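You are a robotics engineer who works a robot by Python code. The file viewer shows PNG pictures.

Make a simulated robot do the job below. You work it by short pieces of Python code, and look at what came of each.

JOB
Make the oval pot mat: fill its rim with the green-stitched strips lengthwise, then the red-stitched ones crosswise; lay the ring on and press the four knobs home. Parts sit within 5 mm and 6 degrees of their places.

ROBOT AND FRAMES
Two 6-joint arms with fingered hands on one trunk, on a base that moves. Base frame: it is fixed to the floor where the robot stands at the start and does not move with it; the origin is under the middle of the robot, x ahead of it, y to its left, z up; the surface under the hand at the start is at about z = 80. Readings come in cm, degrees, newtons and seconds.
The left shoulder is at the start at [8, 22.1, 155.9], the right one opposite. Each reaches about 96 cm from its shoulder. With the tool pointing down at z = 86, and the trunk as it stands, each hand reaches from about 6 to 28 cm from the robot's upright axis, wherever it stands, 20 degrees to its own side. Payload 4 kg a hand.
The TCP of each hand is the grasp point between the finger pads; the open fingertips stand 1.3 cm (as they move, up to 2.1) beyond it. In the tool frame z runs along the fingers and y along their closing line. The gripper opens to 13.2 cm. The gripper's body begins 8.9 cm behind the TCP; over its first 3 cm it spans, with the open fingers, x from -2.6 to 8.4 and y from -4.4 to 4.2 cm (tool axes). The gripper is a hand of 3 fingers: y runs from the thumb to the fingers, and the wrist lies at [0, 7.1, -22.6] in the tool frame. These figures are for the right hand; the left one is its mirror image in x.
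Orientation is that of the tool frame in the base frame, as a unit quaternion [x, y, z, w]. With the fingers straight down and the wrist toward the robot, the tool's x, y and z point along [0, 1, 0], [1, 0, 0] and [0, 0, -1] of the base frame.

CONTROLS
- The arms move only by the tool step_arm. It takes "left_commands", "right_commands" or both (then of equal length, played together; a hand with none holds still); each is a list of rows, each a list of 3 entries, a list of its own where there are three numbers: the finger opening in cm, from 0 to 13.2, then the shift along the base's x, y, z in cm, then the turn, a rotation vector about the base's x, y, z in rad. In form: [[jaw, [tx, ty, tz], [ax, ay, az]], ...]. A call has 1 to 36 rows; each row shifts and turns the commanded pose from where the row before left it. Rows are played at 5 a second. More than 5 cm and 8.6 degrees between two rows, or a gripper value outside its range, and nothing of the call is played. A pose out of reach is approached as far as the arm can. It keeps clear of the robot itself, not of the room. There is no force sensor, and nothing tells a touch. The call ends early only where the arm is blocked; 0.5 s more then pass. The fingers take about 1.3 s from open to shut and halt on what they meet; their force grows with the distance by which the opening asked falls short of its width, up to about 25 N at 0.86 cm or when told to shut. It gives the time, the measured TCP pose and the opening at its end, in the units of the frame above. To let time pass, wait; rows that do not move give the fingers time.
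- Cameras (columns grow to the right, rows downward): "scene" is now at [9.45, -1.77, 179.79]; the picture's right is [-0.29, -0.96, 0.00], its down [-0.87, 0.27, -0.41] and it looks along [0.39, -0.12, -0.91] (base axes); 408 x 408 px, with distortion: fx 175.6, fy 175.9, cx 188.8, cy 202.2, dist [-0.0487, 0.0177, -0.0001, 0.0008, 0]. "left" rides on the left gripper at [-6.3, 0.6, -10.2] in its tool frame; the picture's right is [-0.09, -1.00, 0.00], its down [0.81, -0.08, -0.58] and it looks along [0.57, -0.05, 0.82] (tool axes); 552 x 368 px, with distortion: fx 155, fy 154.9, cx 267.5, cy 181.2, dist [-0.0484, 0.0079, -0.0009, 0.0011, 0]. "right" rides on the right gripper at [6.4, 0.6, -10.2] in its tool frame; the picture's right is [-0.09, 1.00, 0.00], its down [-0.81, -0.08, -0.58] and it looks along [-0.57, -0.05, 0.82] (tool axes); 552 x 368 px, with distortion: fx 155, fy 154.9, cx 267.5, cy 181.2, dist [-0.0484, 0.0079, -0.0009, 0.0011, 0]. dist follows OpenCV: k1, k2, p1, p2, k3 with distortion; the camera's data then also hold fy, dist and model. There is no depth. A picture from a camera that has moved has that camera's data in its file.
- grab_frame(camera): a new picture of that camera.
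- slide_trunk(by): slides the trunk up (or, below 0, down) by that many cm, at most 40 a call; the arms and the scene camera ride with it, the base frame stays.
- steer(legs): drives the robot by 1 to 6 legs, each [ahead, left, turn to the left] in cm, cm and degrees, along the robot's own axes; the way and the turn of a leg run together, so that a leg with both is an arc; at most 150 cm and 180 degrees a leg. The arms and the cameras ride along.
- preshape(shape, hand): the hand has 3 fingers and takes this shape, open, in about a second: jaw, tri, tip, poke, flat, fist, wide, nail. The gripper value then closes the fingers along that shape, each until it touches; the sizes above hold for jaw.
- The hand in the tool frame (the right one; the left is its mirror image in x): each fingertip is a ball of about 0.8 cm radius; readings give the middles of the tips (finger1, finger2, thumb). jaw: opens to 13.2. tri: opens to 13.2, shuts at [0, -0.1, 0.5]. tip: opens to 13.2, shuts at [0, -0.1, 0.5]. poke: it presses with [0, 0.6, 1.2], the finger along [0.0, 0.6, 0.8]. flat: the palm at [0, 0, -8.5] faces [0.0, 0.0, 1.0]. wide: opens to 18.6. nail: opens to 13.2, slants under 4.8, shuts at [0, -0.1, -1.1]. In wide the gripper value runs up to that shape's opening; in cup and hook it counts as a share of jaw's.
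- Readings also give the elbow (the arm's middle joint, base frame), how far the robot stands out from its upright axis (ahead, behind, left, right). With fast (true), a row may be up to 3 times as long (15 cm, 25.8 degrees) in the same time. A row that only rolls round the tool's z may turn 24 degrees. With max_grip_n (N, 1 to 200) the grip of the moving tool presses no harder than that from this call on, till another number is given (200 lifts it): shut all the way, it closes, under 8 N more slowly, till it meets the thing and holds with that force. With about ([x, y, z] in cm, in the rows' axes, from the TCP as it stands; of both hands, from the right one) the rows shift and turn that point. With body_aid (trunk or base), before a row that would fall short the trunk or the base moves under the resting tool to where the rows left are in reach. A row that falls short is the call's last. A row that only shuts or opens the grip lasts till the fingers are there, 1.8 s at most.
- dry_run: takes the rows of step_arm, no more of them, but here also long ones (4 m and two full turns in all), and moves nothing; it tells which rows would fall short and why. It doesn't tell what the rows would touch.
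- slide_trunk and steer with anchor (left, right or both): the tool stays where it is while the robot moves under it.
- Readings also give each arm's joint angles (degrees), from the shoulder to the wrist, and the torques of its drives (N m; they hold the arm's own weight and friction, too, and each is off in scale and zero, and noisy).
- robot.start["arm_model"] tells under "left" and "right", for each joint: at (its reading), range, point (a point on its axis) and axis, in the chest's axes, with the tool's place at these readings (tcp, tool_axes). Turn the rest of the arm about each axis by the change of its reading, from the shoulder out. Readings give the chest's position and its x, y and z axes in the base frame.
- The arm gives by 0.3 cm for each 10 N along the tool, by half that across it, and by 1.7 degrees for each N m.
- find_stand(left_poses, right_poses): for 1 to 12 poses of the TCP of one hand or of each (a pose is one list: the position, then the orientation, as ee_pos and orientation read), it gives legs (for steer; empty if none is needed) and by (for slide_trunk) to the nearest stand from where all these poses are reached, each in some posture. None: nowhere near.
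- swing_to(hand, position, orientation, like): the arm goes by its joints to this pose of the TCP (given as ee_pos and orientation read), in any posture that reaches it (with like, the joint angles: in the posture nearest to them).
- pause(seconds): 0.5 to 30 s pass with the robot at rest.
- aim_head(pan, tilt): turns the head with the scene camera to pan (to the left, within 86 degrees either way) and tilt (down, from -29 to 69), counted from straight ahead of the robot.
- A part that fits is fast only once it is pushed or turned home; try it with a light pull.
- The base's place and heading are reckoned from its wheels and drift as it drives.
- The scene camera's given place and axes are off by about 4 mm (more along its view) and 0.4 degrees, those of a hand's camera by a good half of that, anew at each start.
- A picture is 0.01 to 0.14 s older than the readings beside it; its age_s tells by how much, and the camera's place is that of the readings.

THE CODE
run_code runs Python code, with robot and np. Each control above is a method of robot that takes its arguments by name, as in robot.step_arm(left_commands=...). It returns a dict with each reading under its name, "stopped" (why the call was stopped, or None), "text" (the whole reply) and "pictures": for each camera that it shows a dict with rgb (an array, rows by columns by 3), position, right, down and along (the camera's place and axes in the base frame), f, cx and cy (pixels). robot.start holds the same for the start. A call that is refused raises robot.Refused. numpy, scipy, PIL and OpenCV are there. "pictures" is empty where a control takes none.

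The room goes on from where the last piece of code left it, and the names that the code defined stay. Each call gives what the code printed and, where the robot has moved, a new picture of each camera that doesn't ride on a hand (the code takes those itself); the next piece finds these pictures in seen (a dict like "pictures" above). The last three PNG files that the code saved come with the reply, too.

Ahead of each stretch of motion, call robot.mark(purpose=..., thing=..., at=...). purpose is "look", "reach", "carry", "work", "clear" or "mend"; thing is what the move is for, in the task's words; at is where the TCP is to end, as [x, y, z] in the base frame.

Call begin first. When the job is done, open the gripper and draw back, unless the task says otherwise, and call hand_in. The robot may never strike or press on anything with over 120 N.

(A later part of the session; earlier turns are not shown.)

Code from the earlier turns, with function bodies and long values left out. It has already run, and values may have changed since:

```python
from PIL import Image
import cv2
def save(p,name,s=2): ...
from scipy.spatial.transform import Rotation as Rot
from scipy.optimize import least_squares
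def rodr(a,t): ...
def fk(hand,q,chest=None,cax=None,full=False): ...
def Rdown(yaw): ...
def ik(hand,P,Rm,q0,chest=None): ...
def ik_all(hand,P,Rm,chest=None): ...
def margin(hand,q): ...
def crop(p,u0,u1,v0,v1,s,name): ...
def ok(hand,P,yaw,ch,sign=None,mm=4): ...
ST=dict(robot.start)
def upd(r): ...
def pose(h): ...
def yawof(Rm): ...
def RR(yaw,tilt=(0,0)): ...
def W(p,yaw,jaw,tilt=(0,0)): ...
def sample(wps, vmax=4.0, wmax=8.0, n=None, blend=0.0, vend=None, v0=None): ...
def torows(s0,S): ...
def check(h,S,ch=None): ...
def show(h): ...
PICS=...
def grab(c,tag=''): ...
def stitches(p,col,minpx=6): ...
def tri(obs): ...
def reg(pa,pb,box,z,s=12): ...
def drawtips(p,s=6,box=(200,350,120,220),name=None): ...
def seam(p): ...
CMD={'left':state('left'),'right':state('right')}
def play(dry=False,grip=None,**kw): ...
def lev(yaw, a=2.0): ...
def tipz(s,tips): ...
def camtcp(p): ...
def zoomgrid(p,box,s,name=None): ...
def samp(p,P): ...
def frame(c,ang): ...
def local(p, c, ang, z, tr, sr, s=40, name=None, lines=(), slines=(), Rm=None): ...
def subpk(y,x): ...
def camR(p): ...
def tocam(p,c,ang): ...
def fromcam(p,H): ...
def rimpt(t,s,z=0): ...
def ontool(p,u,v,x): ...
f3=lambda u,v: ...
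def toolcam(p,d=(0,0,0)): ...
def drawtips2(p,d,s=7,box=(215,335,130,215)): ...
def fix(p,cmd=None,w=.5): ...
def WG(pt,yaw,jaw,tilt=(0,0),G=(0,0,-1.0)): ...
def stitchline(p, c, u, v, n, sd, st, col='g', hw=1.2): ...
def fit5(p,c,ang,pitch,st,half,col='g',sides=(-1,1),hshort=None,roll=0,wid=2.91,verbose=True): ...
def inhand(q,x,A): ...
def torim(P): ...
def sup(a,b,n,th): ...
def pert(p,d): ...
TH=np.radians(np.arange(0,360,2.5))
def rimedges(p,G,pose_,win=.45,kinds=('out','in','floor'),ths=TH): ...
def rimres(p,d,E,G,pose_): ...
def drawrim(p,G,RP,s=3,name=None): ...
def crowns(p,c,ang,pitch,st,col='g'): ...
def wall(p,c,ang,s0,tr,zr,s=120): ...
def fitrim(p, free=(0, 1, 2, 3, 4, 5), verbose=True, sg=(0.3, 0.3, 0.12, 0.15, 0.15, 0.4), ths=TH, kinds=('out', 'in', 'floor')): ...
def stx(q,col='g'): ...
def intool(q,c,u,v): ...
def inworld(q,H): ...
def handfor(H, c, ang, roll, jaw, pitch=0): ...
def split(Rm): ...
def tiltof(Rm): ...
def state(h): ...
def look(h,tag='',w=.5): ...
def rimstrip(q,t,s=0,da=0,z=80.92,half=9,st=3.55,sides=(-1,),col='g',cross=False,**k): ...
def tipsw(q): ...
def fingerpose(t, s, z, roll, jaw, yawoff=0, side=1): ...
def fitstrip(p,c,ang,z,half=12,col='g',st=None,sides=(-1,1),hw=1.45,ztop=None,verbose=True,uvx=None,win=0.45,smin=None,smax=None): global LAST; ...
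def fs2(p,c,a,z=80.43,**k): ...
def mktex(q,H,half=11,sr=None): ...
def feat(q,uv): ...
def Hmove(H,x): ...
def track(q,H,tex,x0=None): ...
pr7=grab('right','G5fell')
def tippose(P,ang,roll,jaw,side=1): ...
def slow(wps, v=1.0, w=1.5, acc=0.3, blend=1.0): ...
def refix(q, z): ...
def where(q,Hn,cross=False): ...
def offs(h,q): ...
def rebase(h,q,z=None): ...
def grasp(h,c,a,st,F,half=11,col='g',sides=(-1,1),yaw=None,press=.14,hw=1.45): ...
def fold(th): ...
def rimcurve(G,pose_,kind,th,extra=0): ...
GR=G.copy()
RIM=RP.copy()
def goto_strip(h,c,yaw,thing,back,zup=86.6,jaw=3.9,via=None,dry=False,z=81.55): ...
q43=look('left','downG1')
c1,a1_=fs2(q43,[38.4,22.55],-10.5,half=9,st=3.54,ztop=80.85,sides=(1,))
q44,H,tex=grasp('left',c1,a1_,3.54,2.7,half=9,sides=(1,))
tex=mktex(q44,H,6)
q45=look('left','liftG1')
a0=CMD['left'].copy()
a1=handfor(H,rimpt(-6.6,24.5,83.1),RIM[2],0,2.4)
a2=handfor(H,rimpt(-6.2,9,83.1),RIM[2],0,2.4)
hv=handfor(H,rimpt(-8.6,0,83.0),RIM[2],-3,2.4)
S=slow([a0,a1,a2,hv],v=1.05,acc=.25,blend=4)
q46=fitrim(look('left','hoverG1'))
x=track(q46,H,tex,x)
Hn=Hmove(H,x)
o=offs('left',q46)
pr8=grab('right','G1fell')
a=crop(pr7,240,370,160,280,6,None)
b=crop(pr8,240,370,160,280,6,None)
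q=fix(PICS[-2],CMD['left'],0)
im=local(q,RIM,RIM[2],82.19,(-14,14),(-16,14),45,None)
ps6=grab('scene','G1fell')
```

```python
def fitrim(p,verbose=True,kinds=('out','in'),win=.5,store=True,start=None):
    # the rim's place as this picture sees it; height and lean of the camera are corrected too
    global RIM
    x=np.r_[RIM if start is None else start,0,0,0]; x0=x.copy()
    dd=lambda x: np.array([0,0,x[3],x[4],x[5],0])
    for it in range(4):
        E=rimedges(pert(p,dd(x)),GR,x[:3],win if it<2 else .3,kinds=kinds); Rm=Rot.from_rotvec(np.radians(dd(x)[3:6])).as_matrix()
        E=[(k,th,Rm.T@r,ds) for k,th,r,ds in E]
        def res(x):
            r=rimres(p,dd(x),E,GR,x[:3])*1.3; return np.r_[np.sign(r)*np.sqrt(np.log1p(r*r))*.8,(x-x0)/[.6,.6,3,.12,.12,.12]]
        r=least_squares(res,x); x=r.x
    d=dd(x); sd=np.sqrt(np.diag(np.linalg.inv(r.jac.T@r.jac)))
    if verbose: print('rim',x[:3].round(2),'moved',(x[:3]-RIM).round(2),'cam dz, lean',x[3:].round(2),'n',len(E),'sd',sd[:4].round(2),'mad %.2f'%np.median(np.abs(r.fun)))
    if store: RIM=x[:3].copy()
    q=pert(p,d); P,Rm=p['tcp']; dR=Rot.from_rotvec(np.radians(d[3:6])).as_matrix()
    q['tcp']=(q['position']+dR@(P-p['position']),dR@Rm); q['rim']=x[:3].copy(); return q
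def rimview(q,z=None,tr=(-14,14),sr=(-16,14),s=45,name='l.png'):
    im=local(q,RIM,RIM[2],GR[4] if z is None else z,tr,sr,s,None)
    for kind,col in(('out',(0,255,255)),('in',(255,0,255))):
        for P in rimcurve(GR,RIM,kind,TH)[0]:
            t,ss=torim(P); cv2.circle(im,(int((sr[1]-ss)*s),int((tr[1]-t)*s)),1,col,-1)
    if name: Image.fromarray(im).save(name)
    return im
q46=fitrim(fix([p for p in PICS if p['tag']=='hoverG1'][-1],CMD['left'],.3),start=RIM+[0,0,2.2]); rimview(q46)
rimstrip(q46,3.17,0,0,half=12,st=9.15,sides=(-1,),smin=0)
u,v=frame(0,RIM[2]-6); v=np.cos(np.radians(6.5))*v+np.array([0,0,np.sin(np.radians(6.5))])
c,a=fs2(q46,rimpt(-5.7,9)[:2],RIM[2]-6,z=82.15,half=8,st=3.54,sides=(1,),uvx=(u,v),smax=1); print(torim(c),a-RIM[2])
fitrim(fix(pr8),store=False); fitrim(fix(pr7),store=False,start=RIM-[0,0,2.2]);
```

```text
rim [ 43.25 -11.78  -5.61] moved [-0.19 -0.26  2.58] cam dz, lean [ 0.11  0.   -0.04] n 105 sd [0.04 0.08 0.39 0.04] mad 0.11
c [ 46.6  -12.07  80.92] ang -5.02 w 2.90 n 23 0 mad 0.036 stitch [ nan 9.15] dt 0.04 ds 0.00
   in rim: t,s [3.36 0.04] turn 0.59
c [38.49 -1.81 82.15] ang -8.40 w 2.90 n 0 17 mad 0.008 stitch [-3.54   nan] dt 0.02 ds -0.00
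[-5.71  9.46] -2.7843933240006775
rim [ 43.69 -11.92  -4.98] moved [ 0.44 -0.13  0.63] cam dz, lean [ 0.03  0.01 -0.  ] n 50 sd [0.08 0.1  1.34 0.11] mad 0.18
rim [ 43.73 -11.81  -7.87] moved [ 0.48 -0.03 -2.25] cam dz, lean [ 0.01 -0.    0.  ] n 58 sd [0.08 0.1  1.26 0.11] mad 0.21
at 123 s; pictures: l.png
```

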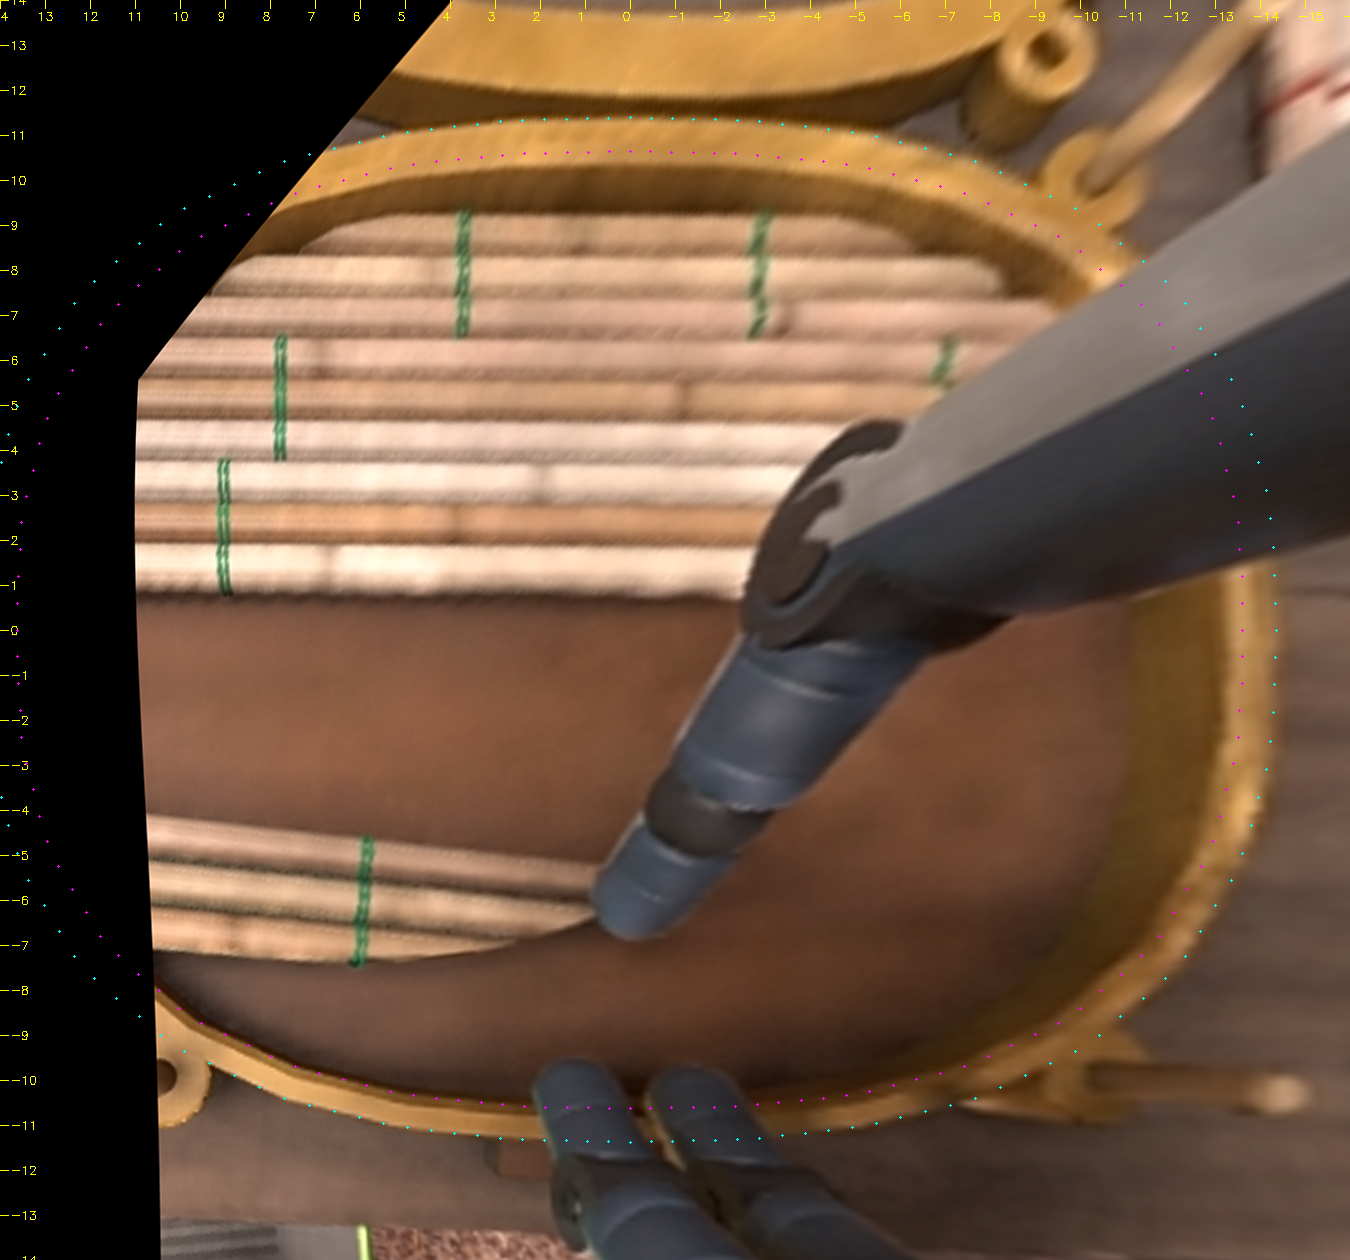

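```python
import inspect
q=look('left','c2'); q47=fitrim(q,store=False); print(q47['tcp'][0],split(q47['tcp'][1]),CMD['left'],state('left'))
Image.fromarray(cv2.resize(q47['rgb'],None,fx=2.4,fy=2.4,interpolation=cv2.INTER_CUBIC)).save('a.png')
rimview(q47,z=82.0,name='l.png')
sc=robot.grab_frame(camera='scene')['pictures']['scene']
Image.fromarray(cv2.resize(sc['rgb'],None,fx=3,fy=3,interpolation=cv2.INTER_CUBIC)).save('s.png')
```

```text
meas-cmd [0.22 0.1  0.  ] yaw 0.01 tilt [-0.02 -0.24]
rim [ 43.22 -11.81  -5.47] moved [-0.03 -0.03  0.15] cam dz, lean [ 0.11 -0.01 -0.04] n 102 sd [0.04 0.08 0.38 0.04] mad 0.07
[ 35.10263283 -10.38225945  84.08202222] (np.float64(-188.1291641754084), array([0.37465148, 2.47009394])) [  34.9873837   -10.43014454   83.96718754 -188.13918381    0.40541991
    2.75238739    2.4       ] [  35.3         -10.34         83.96       -188.11347572    0.42030942
    2.48917214    2.4       ]
at 123 s; pictures: a.png, l.png, s.png
```

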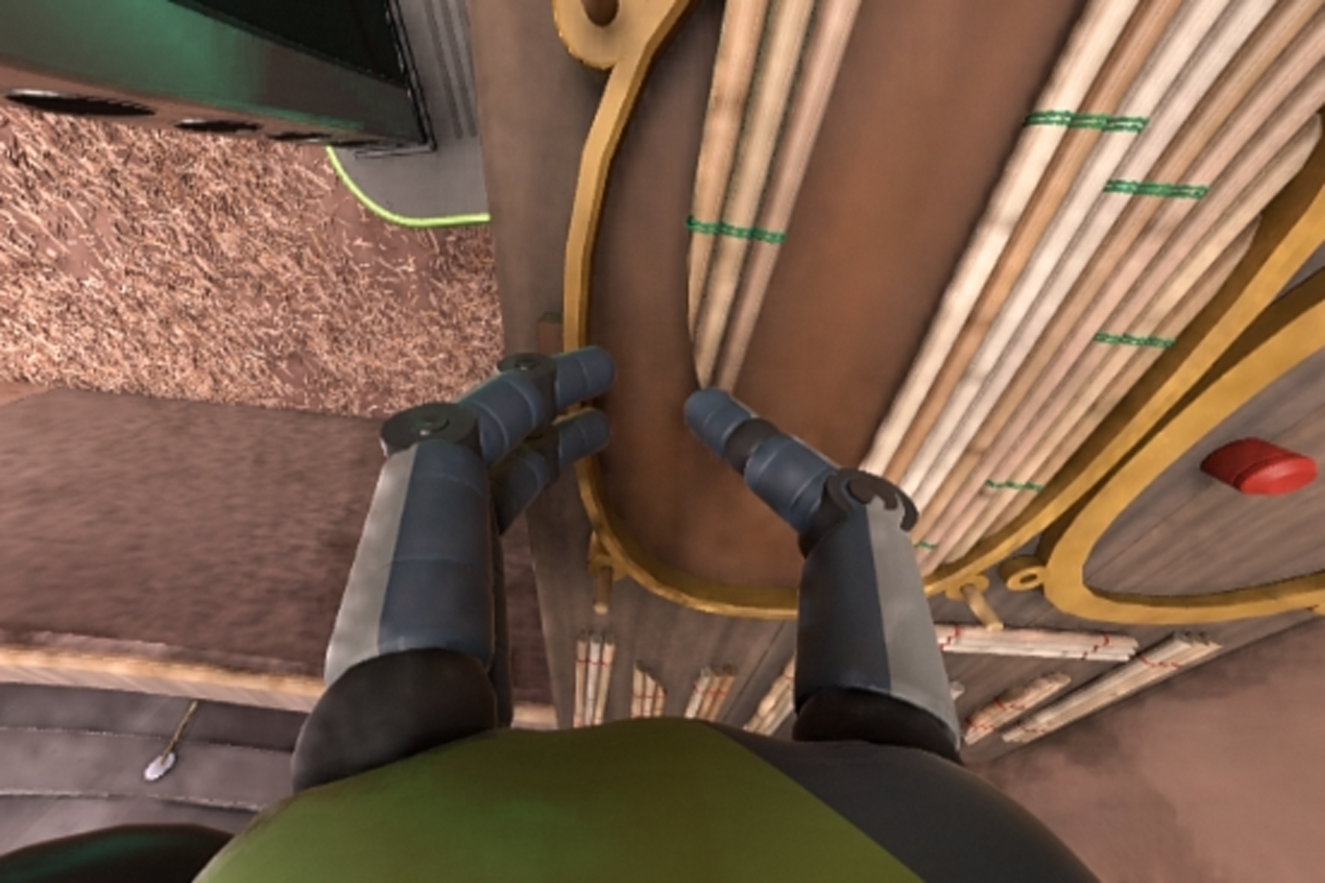

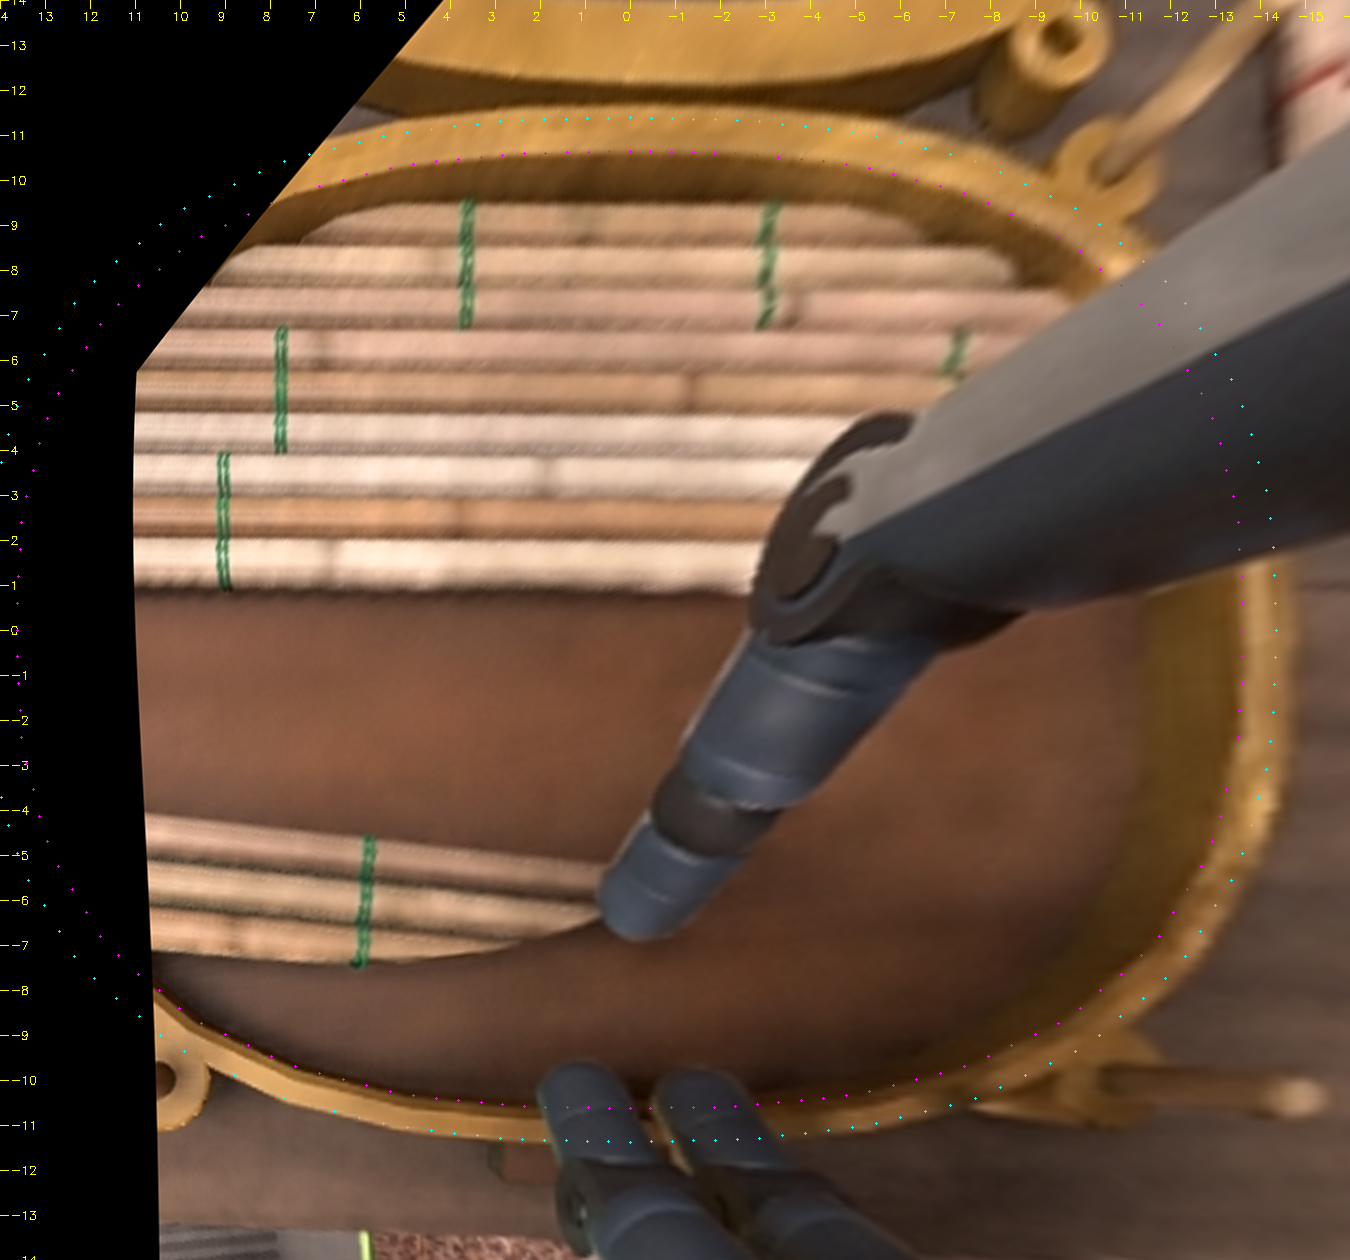

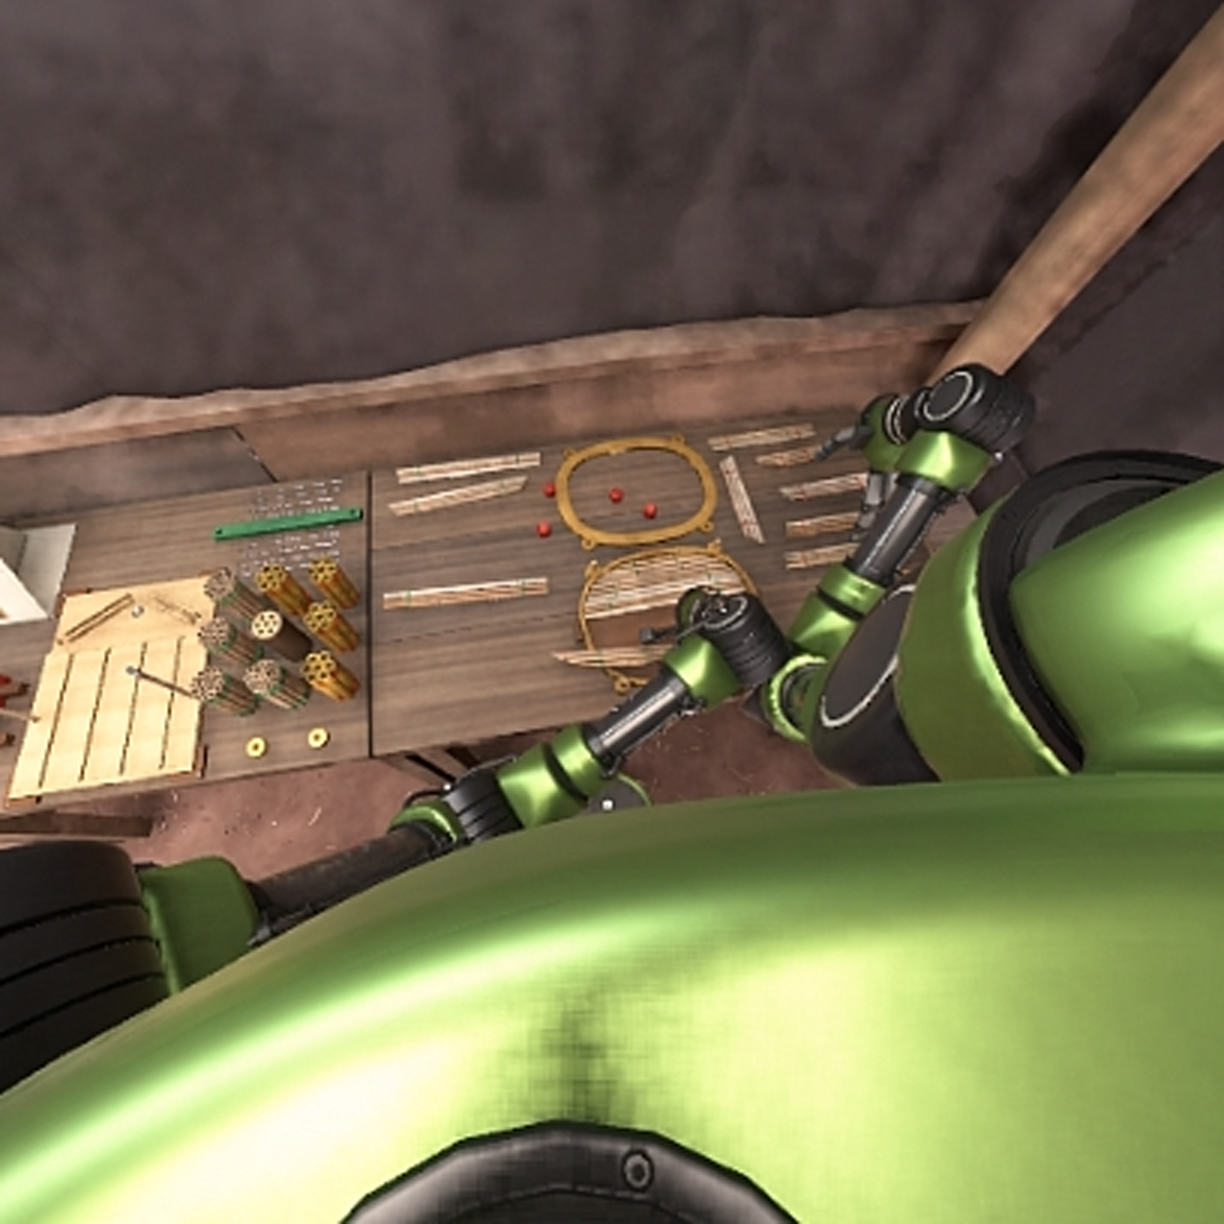

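```python
RIM=(RIM+q47['rim'])/2
def axes(ang,pitch=0,roll=0):
    A=rodr([0,0,1],np.radians(ang))@rodr([1,0,0],np.radians(pitch))@rodr([0,1,0],-np.radians(roll)); return A[:,0],A[:,1]
c=np.array([38.49,-1.81,82.15]); a=-9
for it in range(2):
    c,a=fitstrip(q47,c,a,c[2],half=10,st=3.54,sides=(1,),uvx=axes(a,6.5),smin=-8,smax=1)
print(torim(c),c,a-RIM[2])
local(q47,c,a,c[2],(-6,4),(-12,3),s=70,name='l.png',lines=(-1.45,1.45),slines=(-3.54,),Rm=axes(a,6.5))
qr=look('right','c2')
local(qr,c,a,c[2],(-6,4),(-12,12),s=50,name='r.png',lines=(-1.45,1.45),slines=(-3.54,3.54),Rm=axes(a,6.5))
G1c,G1a=c,a
print(q47['position'],torim(q47['position']))
```

```text
c [38.46 -1.83 82.15] ang -10.02 w 2.90 n 0 18 mad 0.005 stitch [-3.57   nan] dt -0.03 ds -0.03
c [38.45 -1.83 82.15] ang -9.99 w 2.90 n 0 18 mad 0.006 stitch [-3.54   nan] dt -0.00 ds -0.00
[-5.72  9.46] [38.45390007 -1.83138548 82.14694432] -4.4481697247828915
meas-cmd [ 0.05  0.03 -0.01] yaw -0.02 tilt [-0.04 -0.02]
[35.68635366 -4.02480117 94.3882191 ] [-8.26  7.01]
at 123 s; pictures: l.png, r.png
```

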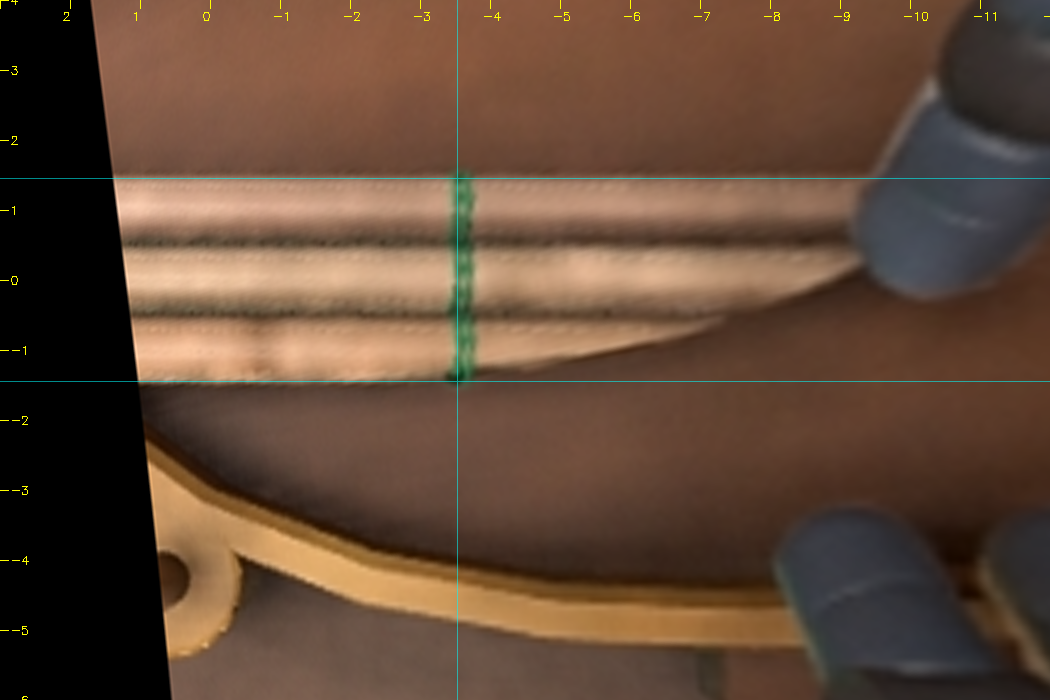

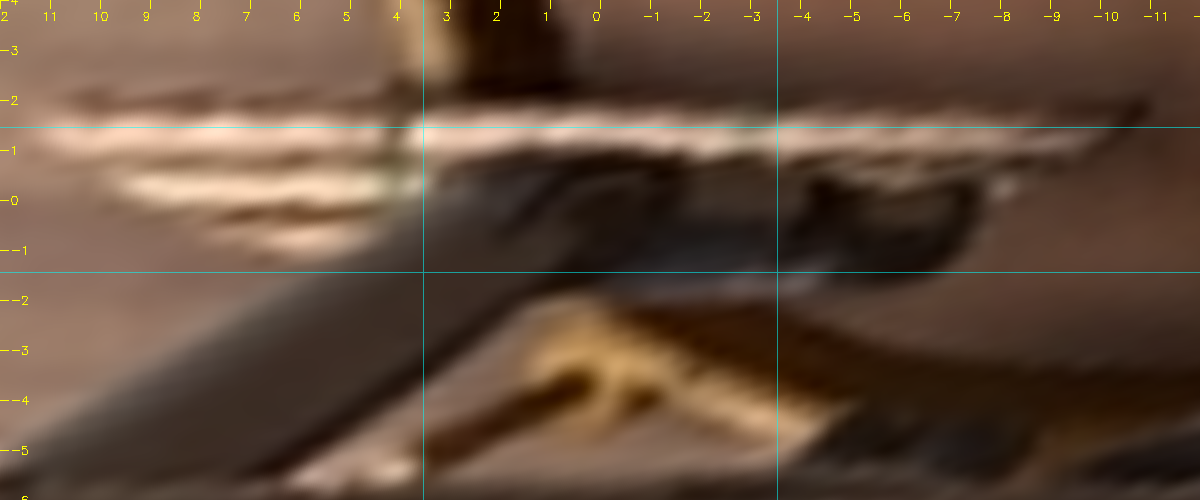

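```python
rebase('left',q47)
HN=np.array([[0,-1,0],[-1,0,0],[0,0,-1.]]).T
H0=(np.array([-3.3,0.10,0.55]),HN)
g=handfor(H0,G1c,G1a,0,3.5,pitch=6.5); print(g,torim(g))
hv=g.copy(); hv[:3]+=np.array([0,-.19,1.65])
S=sample([CMD['left'],hv,g],vmax=2.5,blend=.8); S[:,6]=3.5; print(S.round(2)); assert check('left',S)
robot.mark(purpose='mend',thing='near green edge strip',at=[float(x) for x in g[:3]])
play(left=S)
q48=fitrim(look('left','g1'),store=False); print(q48['tcp'][0])
c,a=G1c,G1a
local(q48,c,a,c[2],(-6,4),(-12,6),s=70,name='l.png',lines=(-1.45,1.45),slines=(-3.54,3.54),Rm=axes(a,6.5))
Image.fromarray(cv2.resize(q48['rgb'],None,fx=2.4,fy=2.4,interpolation=cv2.INTER_CUBIC)).save('a.png')
c,a=fitstrip(q48,c,a,c[2],half=10,st=3.54,sides=(-1,1),uvx=axes(a,6.5),smin=-2.5,smax=3); print(intool(q48,c,*axes(a,6.5))[0])
```

```text
[  37.97290433   -5.13914164   82.31983824 -189.98803858    6.40148589
   -1.12737677    3.5       ] [-5.88  6.12]
[[  35.56   -9.58   84.06 -188.43    1.35    1.99    3.5 ]
 [  36.58   -7.78   84.02 -189.09    3.48    0.67    3.5 ]
 [  37.6    -5.99   83.98 -189.75    5.62   -0.64    3.5 ]
 [  37.97   -5.21   82.93 -189.99    6.4    -1.13    3.5 ]
 [  37.97   -5.14   82.32 -189.99    6.4    -1.13    3.5 ]]
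left margin 25 elbow min 90 q5 -90..-88 q6 -128..-122 maxstep 3
left pos [37.93 -5.05 82.28] yaw -189.99 tilt [ 6.42 -1.05] w 3.42 tips [[-1.22, 2.68, 0.5], [1.2, 2.56, 0.61], [-0.01, -2.62, 0.37]] q [-70.5, 14.3, 0.0, 92.3, -37.0, -89.1, -127.3] chest [6.88, 15.7, 134.05] t 124.6 stopped None
   err [-0.04  0.09 -0.04 -0.    0.02  0.08] tq [0.04, 11.06, 0.73, 9.91, -0.74, 0.37, -0.08]
meas-cmd [-0.04  0.09 -0.08] yaw -0.04 tilt [-0.07  0.03]
rim [ 43.37 -11.73  -5.56] moved [ 0.13  0.06 -0.02] cam dz, lean [ 0.01  0.05 -0.03] n 135 sd [0.04 0.03 0.39 0.04] mad 0.11
[37.9593781  -5.08631673 82.29183324]
c [38.57 -1.82 82.15] ang -10.28 w 2.92 n 11 12 mad 0.005 stitch [-3.54  3.6 ] dt 0.11 ds 0.03
[-3.28595383 -0.03060373  0.51546241]
at 125 s; pictures: scene, l.png, a.png
```

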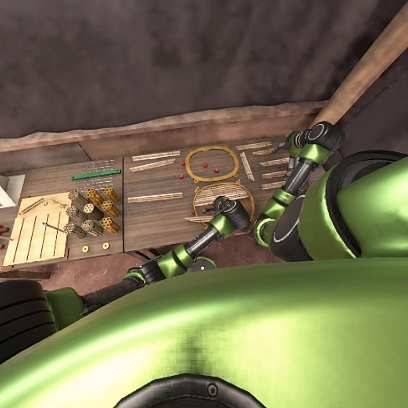

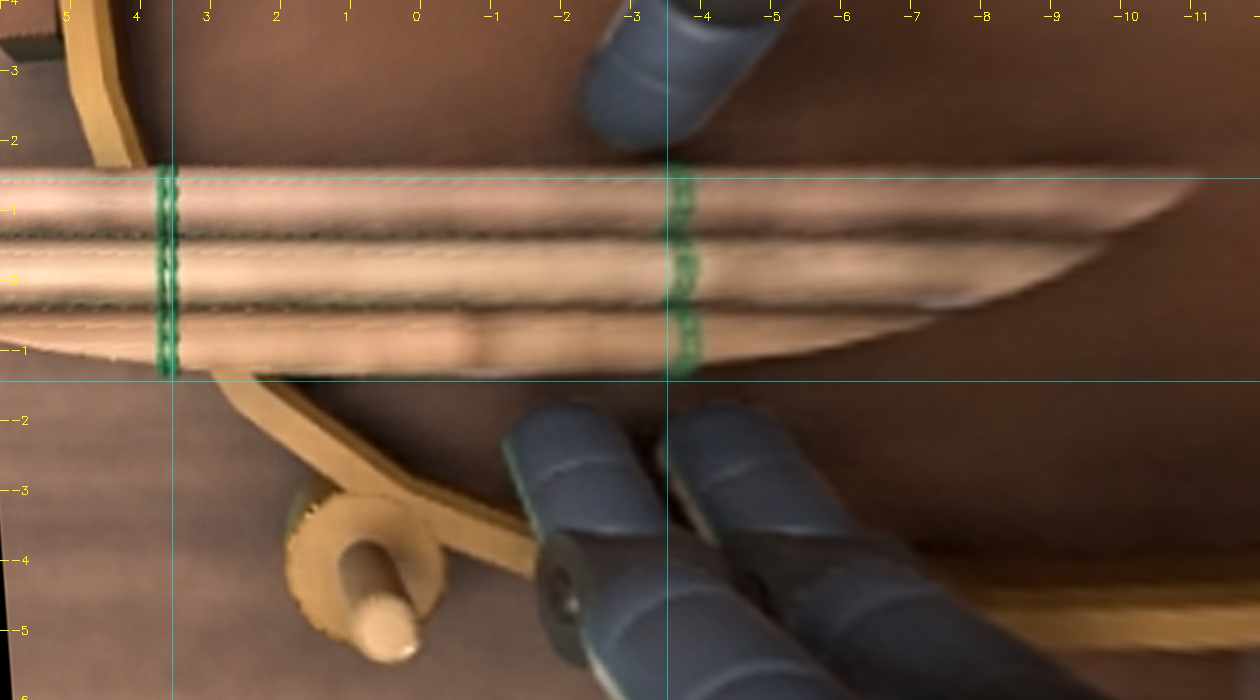

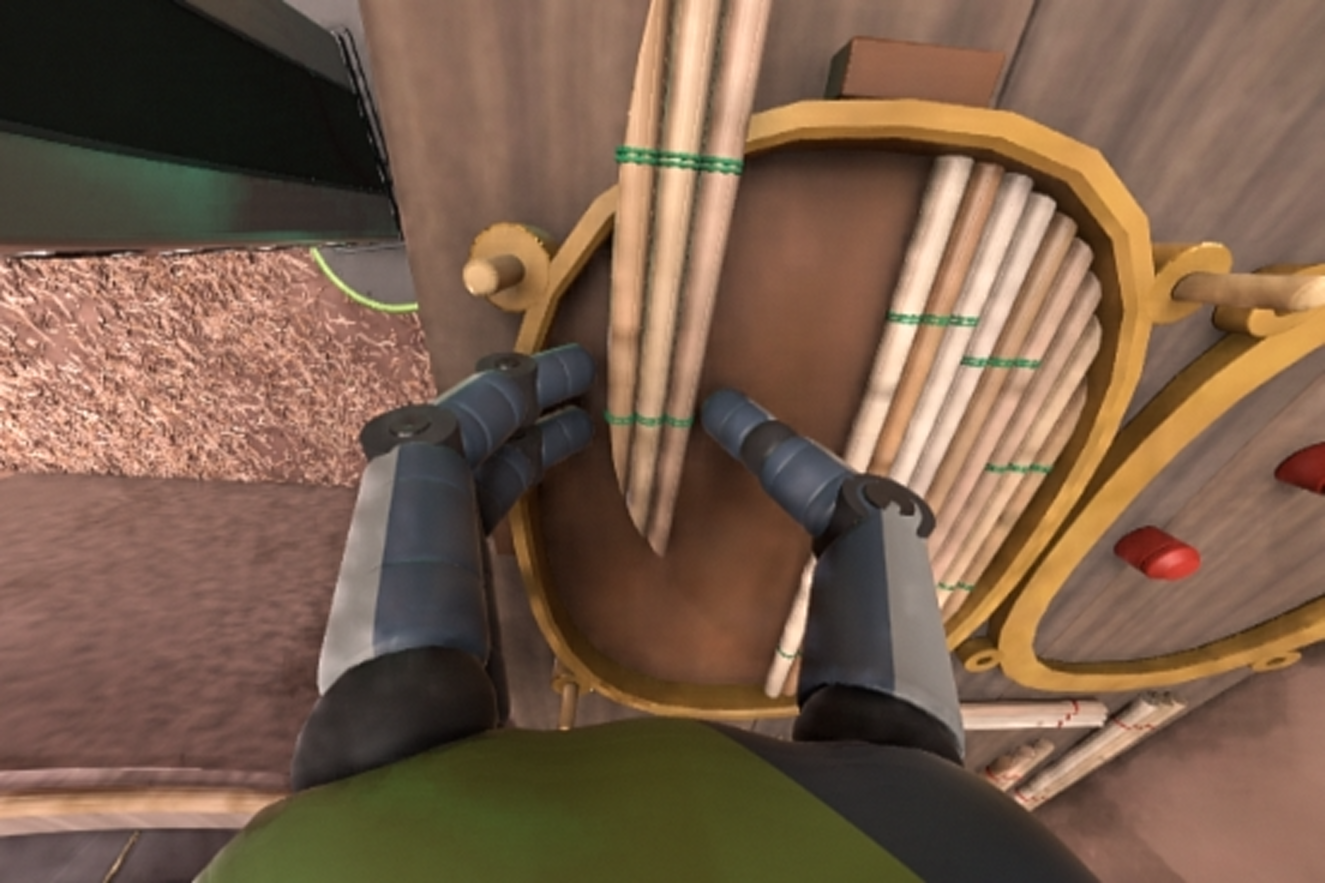

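```python
G1c,G1a=c,a
rebase('left',q48)
g=CMD['left'].copy(); g[0]+=.05; g[6]=2.2
play(left=np.array([g]),grip=4.5)
q49=fitrim(look('left','g1'),store=False); 
c,a=fitstrip(q49,c,a,c[2],half=10,st=3.54,sides=(-1,1),uvx=axes(a,6.5),smin=-2.0,smax=3)
H=intool(q49,c,*axes(a,6.5)); print(H[0].round(2)); tex=mktex(q49,H,9)
RIM=q49['rim'].copy(); rebase('left',q49)
w1=handfor(H,c+[0,-.6,.25],a,0,2.2,6.5); w2=handfor(H,rimpt(-5.9,2.0,82.4),RIM[2],0,2.2,6.5); w3=handfor(H,rimpt(-6.2,0,81.6),RIM[2],0,2.2,0)
S=slow([CMD['left'],w1,w2,w3],v=1.5,w=2.2,blend=1.2); print(len(S)); assert check('left',S)
robot.mark(purpose='mend',thing='near green edge strip',at=[float(x) for x in w3[:3]])
play(left=S)
q50=fitrim(look('left','g1'),store=False); x=track(q50,H,tex); where(q50,Hmove(H,x))
rimview(q50,z=81.6); Image.fromarray(cv2.resize(q50['rgb'],None,fx=2.4,fy=2.4,interpolation=cv2.INTER_CUBIC)).save('a.png')
```

```text
left pos [37.94 -5.05 82.25] yaw -189.99 tilt [ 6.42 -1.05] w 2.62 tips [[-1.21, 2.13, 0.49], [1.22, 2.05, 0.5], [0.02, -2.1, 0.41]] q [-70.5, 14.3, 0.0, 92.3, -37.0, -89.1, -127.3] chest [6.89, 15.7, 134.05] t 125.5 stopped None
   err [-0.07  0.04 -0.04  0.02  0.03  0.08] tq [-0.35, 10.52, 1.02, 9.74, -0.75, 0.24, -0.14]
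meas-cmd [-0.07  0.04 -0.08] yaw -0.01 tilt [-0.06  0.03]
rim [ 43.38 -11.71  -5.51] moved [0.14 0.09 0.03] cam dz, lean [-0.    0.04 -0.03] n 135 sd [0.04 0.03 0.39 0.04] mad 0.11
c [38.58 -1.82 82.15] ang -12.08 w 2.94 n 9 11 mad 0.007 stitch [-3.59  3.6 ] dt 0.01 ds 0.00
[-3.26 -0.02  0.47]
10
left margin 25 elbow min 74 q5 -90..-86 q6 -127..-113 maxstep 4
left pos [37.79 -9.27 82.63] yaw -186.74 tilt [ 6.87 -0.65] w 2.42 tips [[-1.2, 2.11, 0.58], [1.22, 2.05, 0.5], [0.02, -2.1, 0.41]] q [-72.3, 21.3, 0.0, 82.7, -38.3, -90.3, -121.9] chest [6.89, 15.65, 134.05] t 127.0 stopped None
   err [ 0.8   5.1   0.56 -3.28  6.88 -0.88] tq [-0.41, 12.39, 0.63, 8.56, -0.57, 0.28, -0.13]
meas-cmd [0.79 5.07 0.53] yaw -3.26 tilt [ 6.81 -0.85]
rim [ 42.98 -14.27  -5.54] moved [-0.4  -2.56 -0.03] cam dz, lean [ 0.2   0.03 -0.05] n 118 sd [0.04 0.07 0.33 0.03] mad 0.09
in hand: across 0.01 along 0.00 up -0.06 pitch -0.5 roll -0.7 turn 0.0  rms 0.032
held part: t,s [-5.84  2.61] z 82.40 turn -3.28 roll 0.5 pitch 6.4
at 127 s; pictures: scene, l.png, a.png
```

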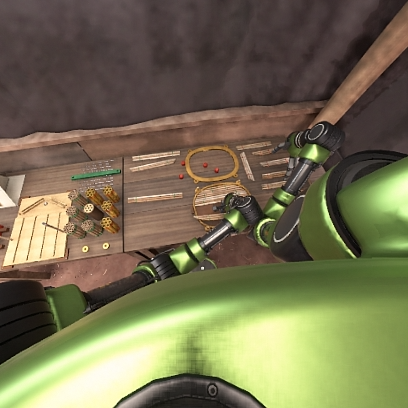

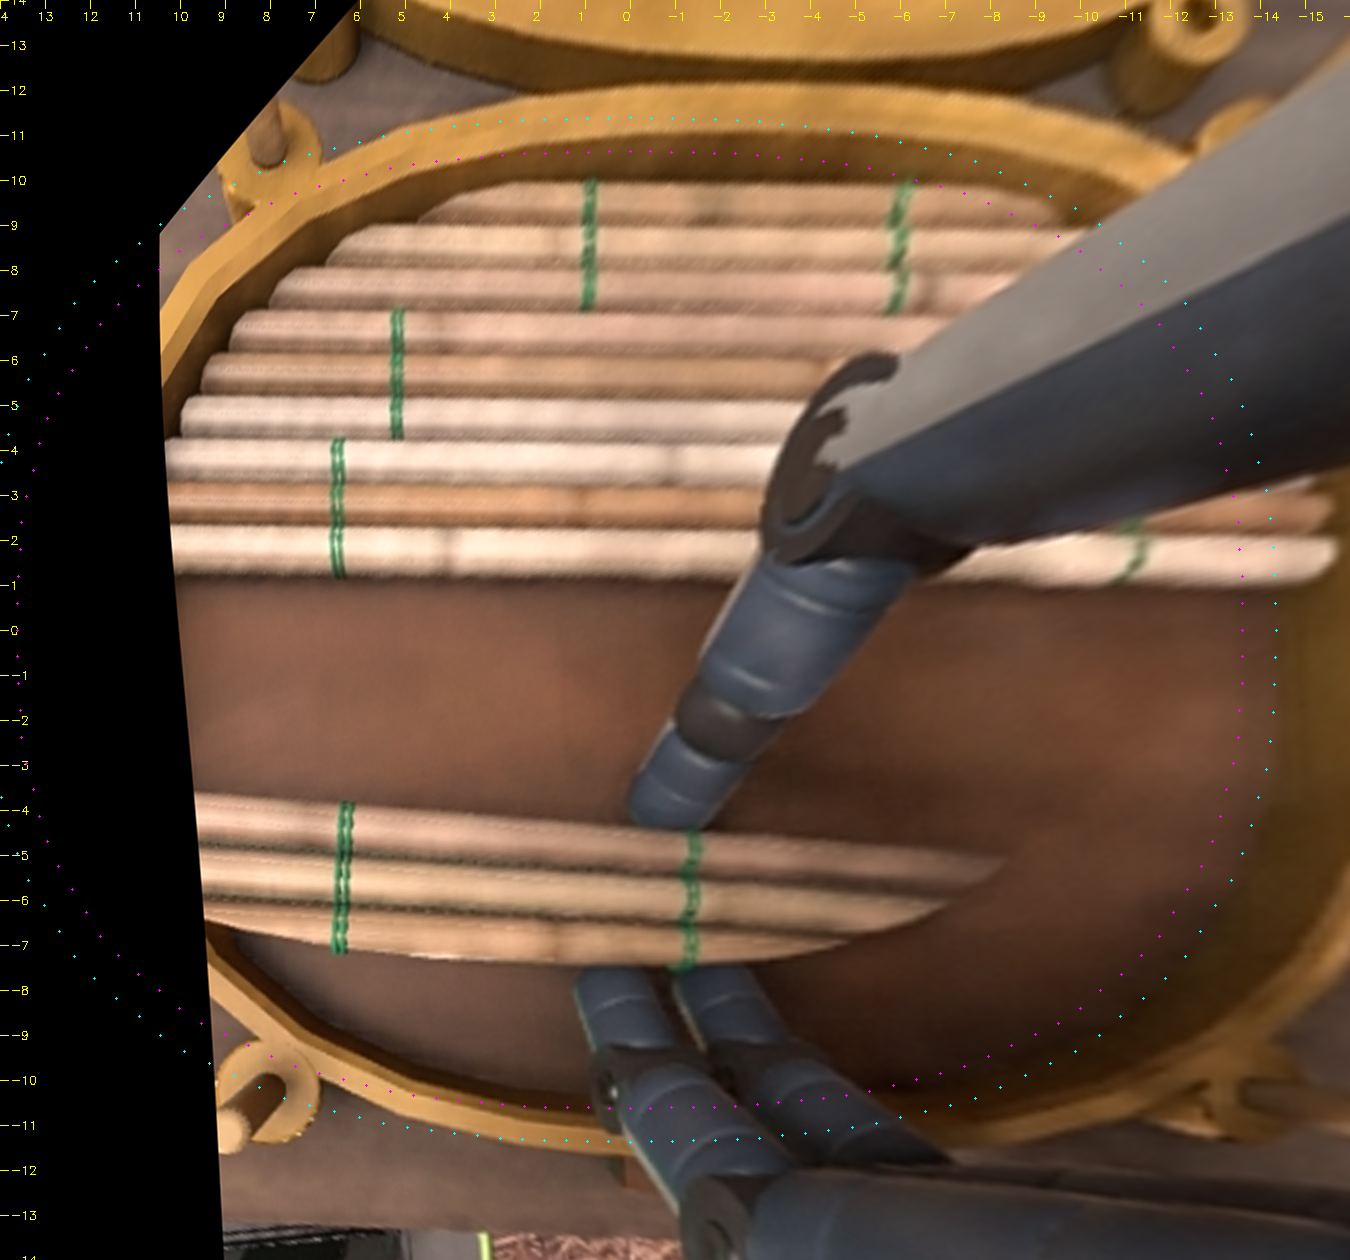

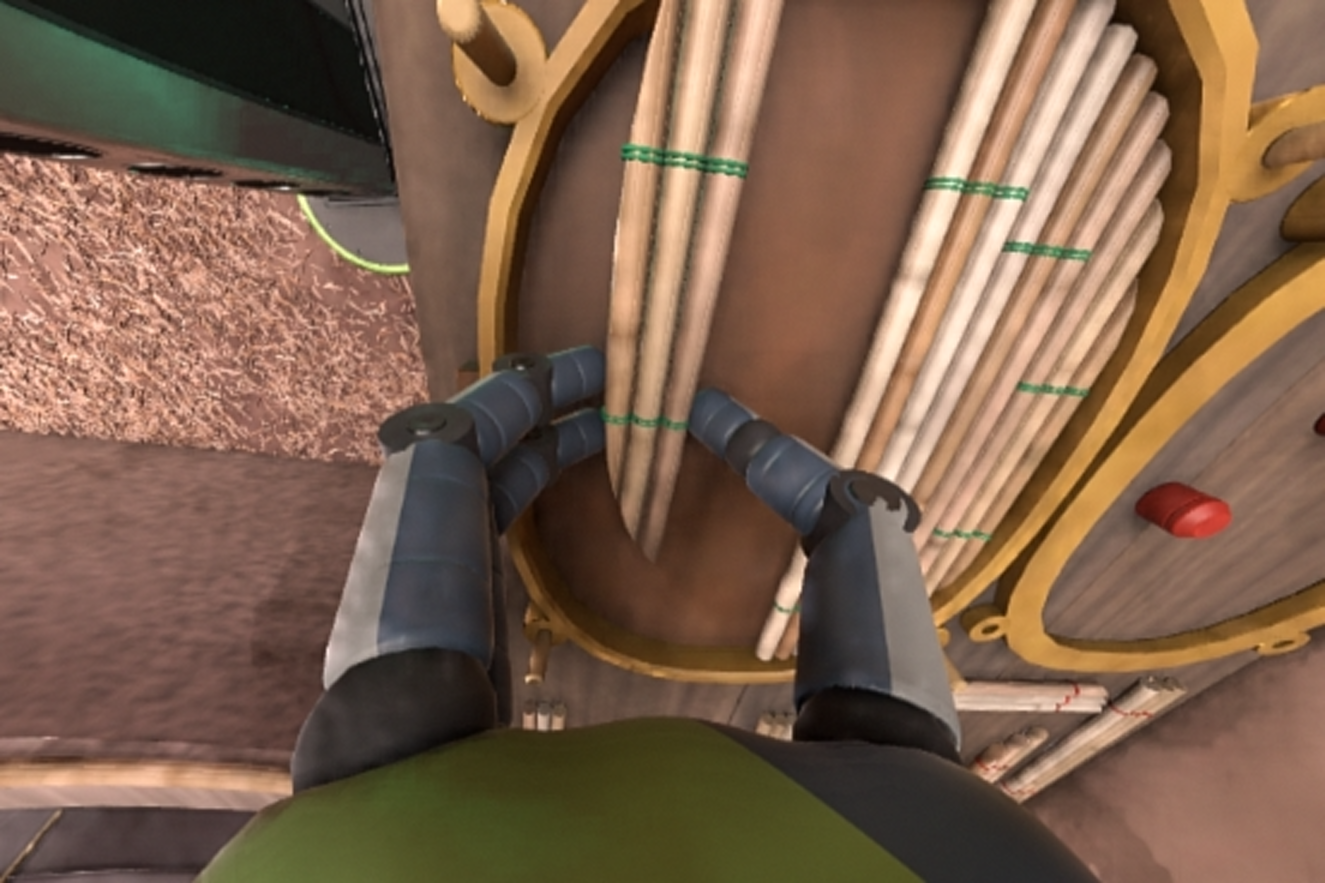

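```python
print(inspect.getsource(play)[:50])
def upd(r):
    for k,v in r.items():
        if k!='pictures': ST[k]=v
    return r
CMD['left']=state('left'); CMD['left'][6]=2.2
q50=fitrim(look('left','g1'),store=False); print(q50['tcp'][0]); rebase('left',q50)
H=Hmove(H,x); where(q50,H)
w2=handfor(H,rimpt(-5.9,2.0,82.4),RIM[2],0,2.2,6.5); w3=handfor(H,rimpt(-6.2,0,81.6),RIM[2],0,2.2,0)
S=slow([CMD['left'],w2,w3],v=1.5,w=2.2,blend=1.2); print(S.round(1))
play(dry=True,left=S)
print({k:ST[k] for k in ('left_elbow','right_elbow','right_ee_pos','right_joint angles')})
sc=robot.grab_frame(camera='scene')['pictures']['scene']
crop(sc,170,330,110,270,7,'s.png')
```

```text
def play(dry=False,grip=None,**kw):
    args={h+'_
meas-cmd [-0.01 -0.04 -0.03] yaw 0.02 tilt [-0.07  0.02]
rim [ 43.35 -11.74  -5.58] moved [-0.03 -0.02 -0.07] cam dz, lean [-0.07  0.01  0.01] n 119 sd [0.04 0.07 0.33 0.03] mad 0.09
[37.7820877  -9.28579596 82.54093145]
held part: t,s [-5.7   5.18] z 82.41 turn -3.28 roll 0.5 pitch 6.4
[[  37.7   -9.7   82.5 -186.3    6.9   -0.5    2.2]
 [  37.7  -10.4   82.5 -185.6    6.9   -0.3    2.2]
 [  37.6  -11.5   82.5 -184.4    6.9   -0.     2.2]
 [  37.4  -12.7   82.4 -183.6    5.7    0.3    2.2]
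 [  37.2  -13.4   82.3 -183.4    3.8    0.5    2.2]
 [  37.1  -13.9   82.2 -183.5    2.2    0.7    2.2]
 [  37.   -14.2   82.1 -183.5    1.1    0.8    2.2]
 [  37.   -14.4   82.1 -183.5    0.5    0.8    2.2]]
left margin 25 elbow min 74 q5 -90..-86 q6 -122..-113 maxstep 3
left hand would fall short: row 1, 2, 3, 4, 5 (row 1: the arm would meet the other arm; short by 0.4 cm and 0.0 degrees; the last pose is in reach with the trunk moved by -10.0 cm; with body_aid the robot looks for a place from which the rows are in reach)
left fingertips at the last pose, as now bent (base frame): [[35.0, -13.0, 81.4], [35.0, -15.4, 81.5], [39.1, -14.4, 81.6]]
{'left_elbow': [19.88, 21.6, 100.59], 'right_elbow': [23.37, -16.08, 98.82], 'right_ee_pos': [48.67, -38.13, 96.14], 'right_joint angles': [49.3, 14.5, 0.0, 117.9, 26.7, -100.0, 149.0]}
at 127 s; pictures: scene, s.png
```

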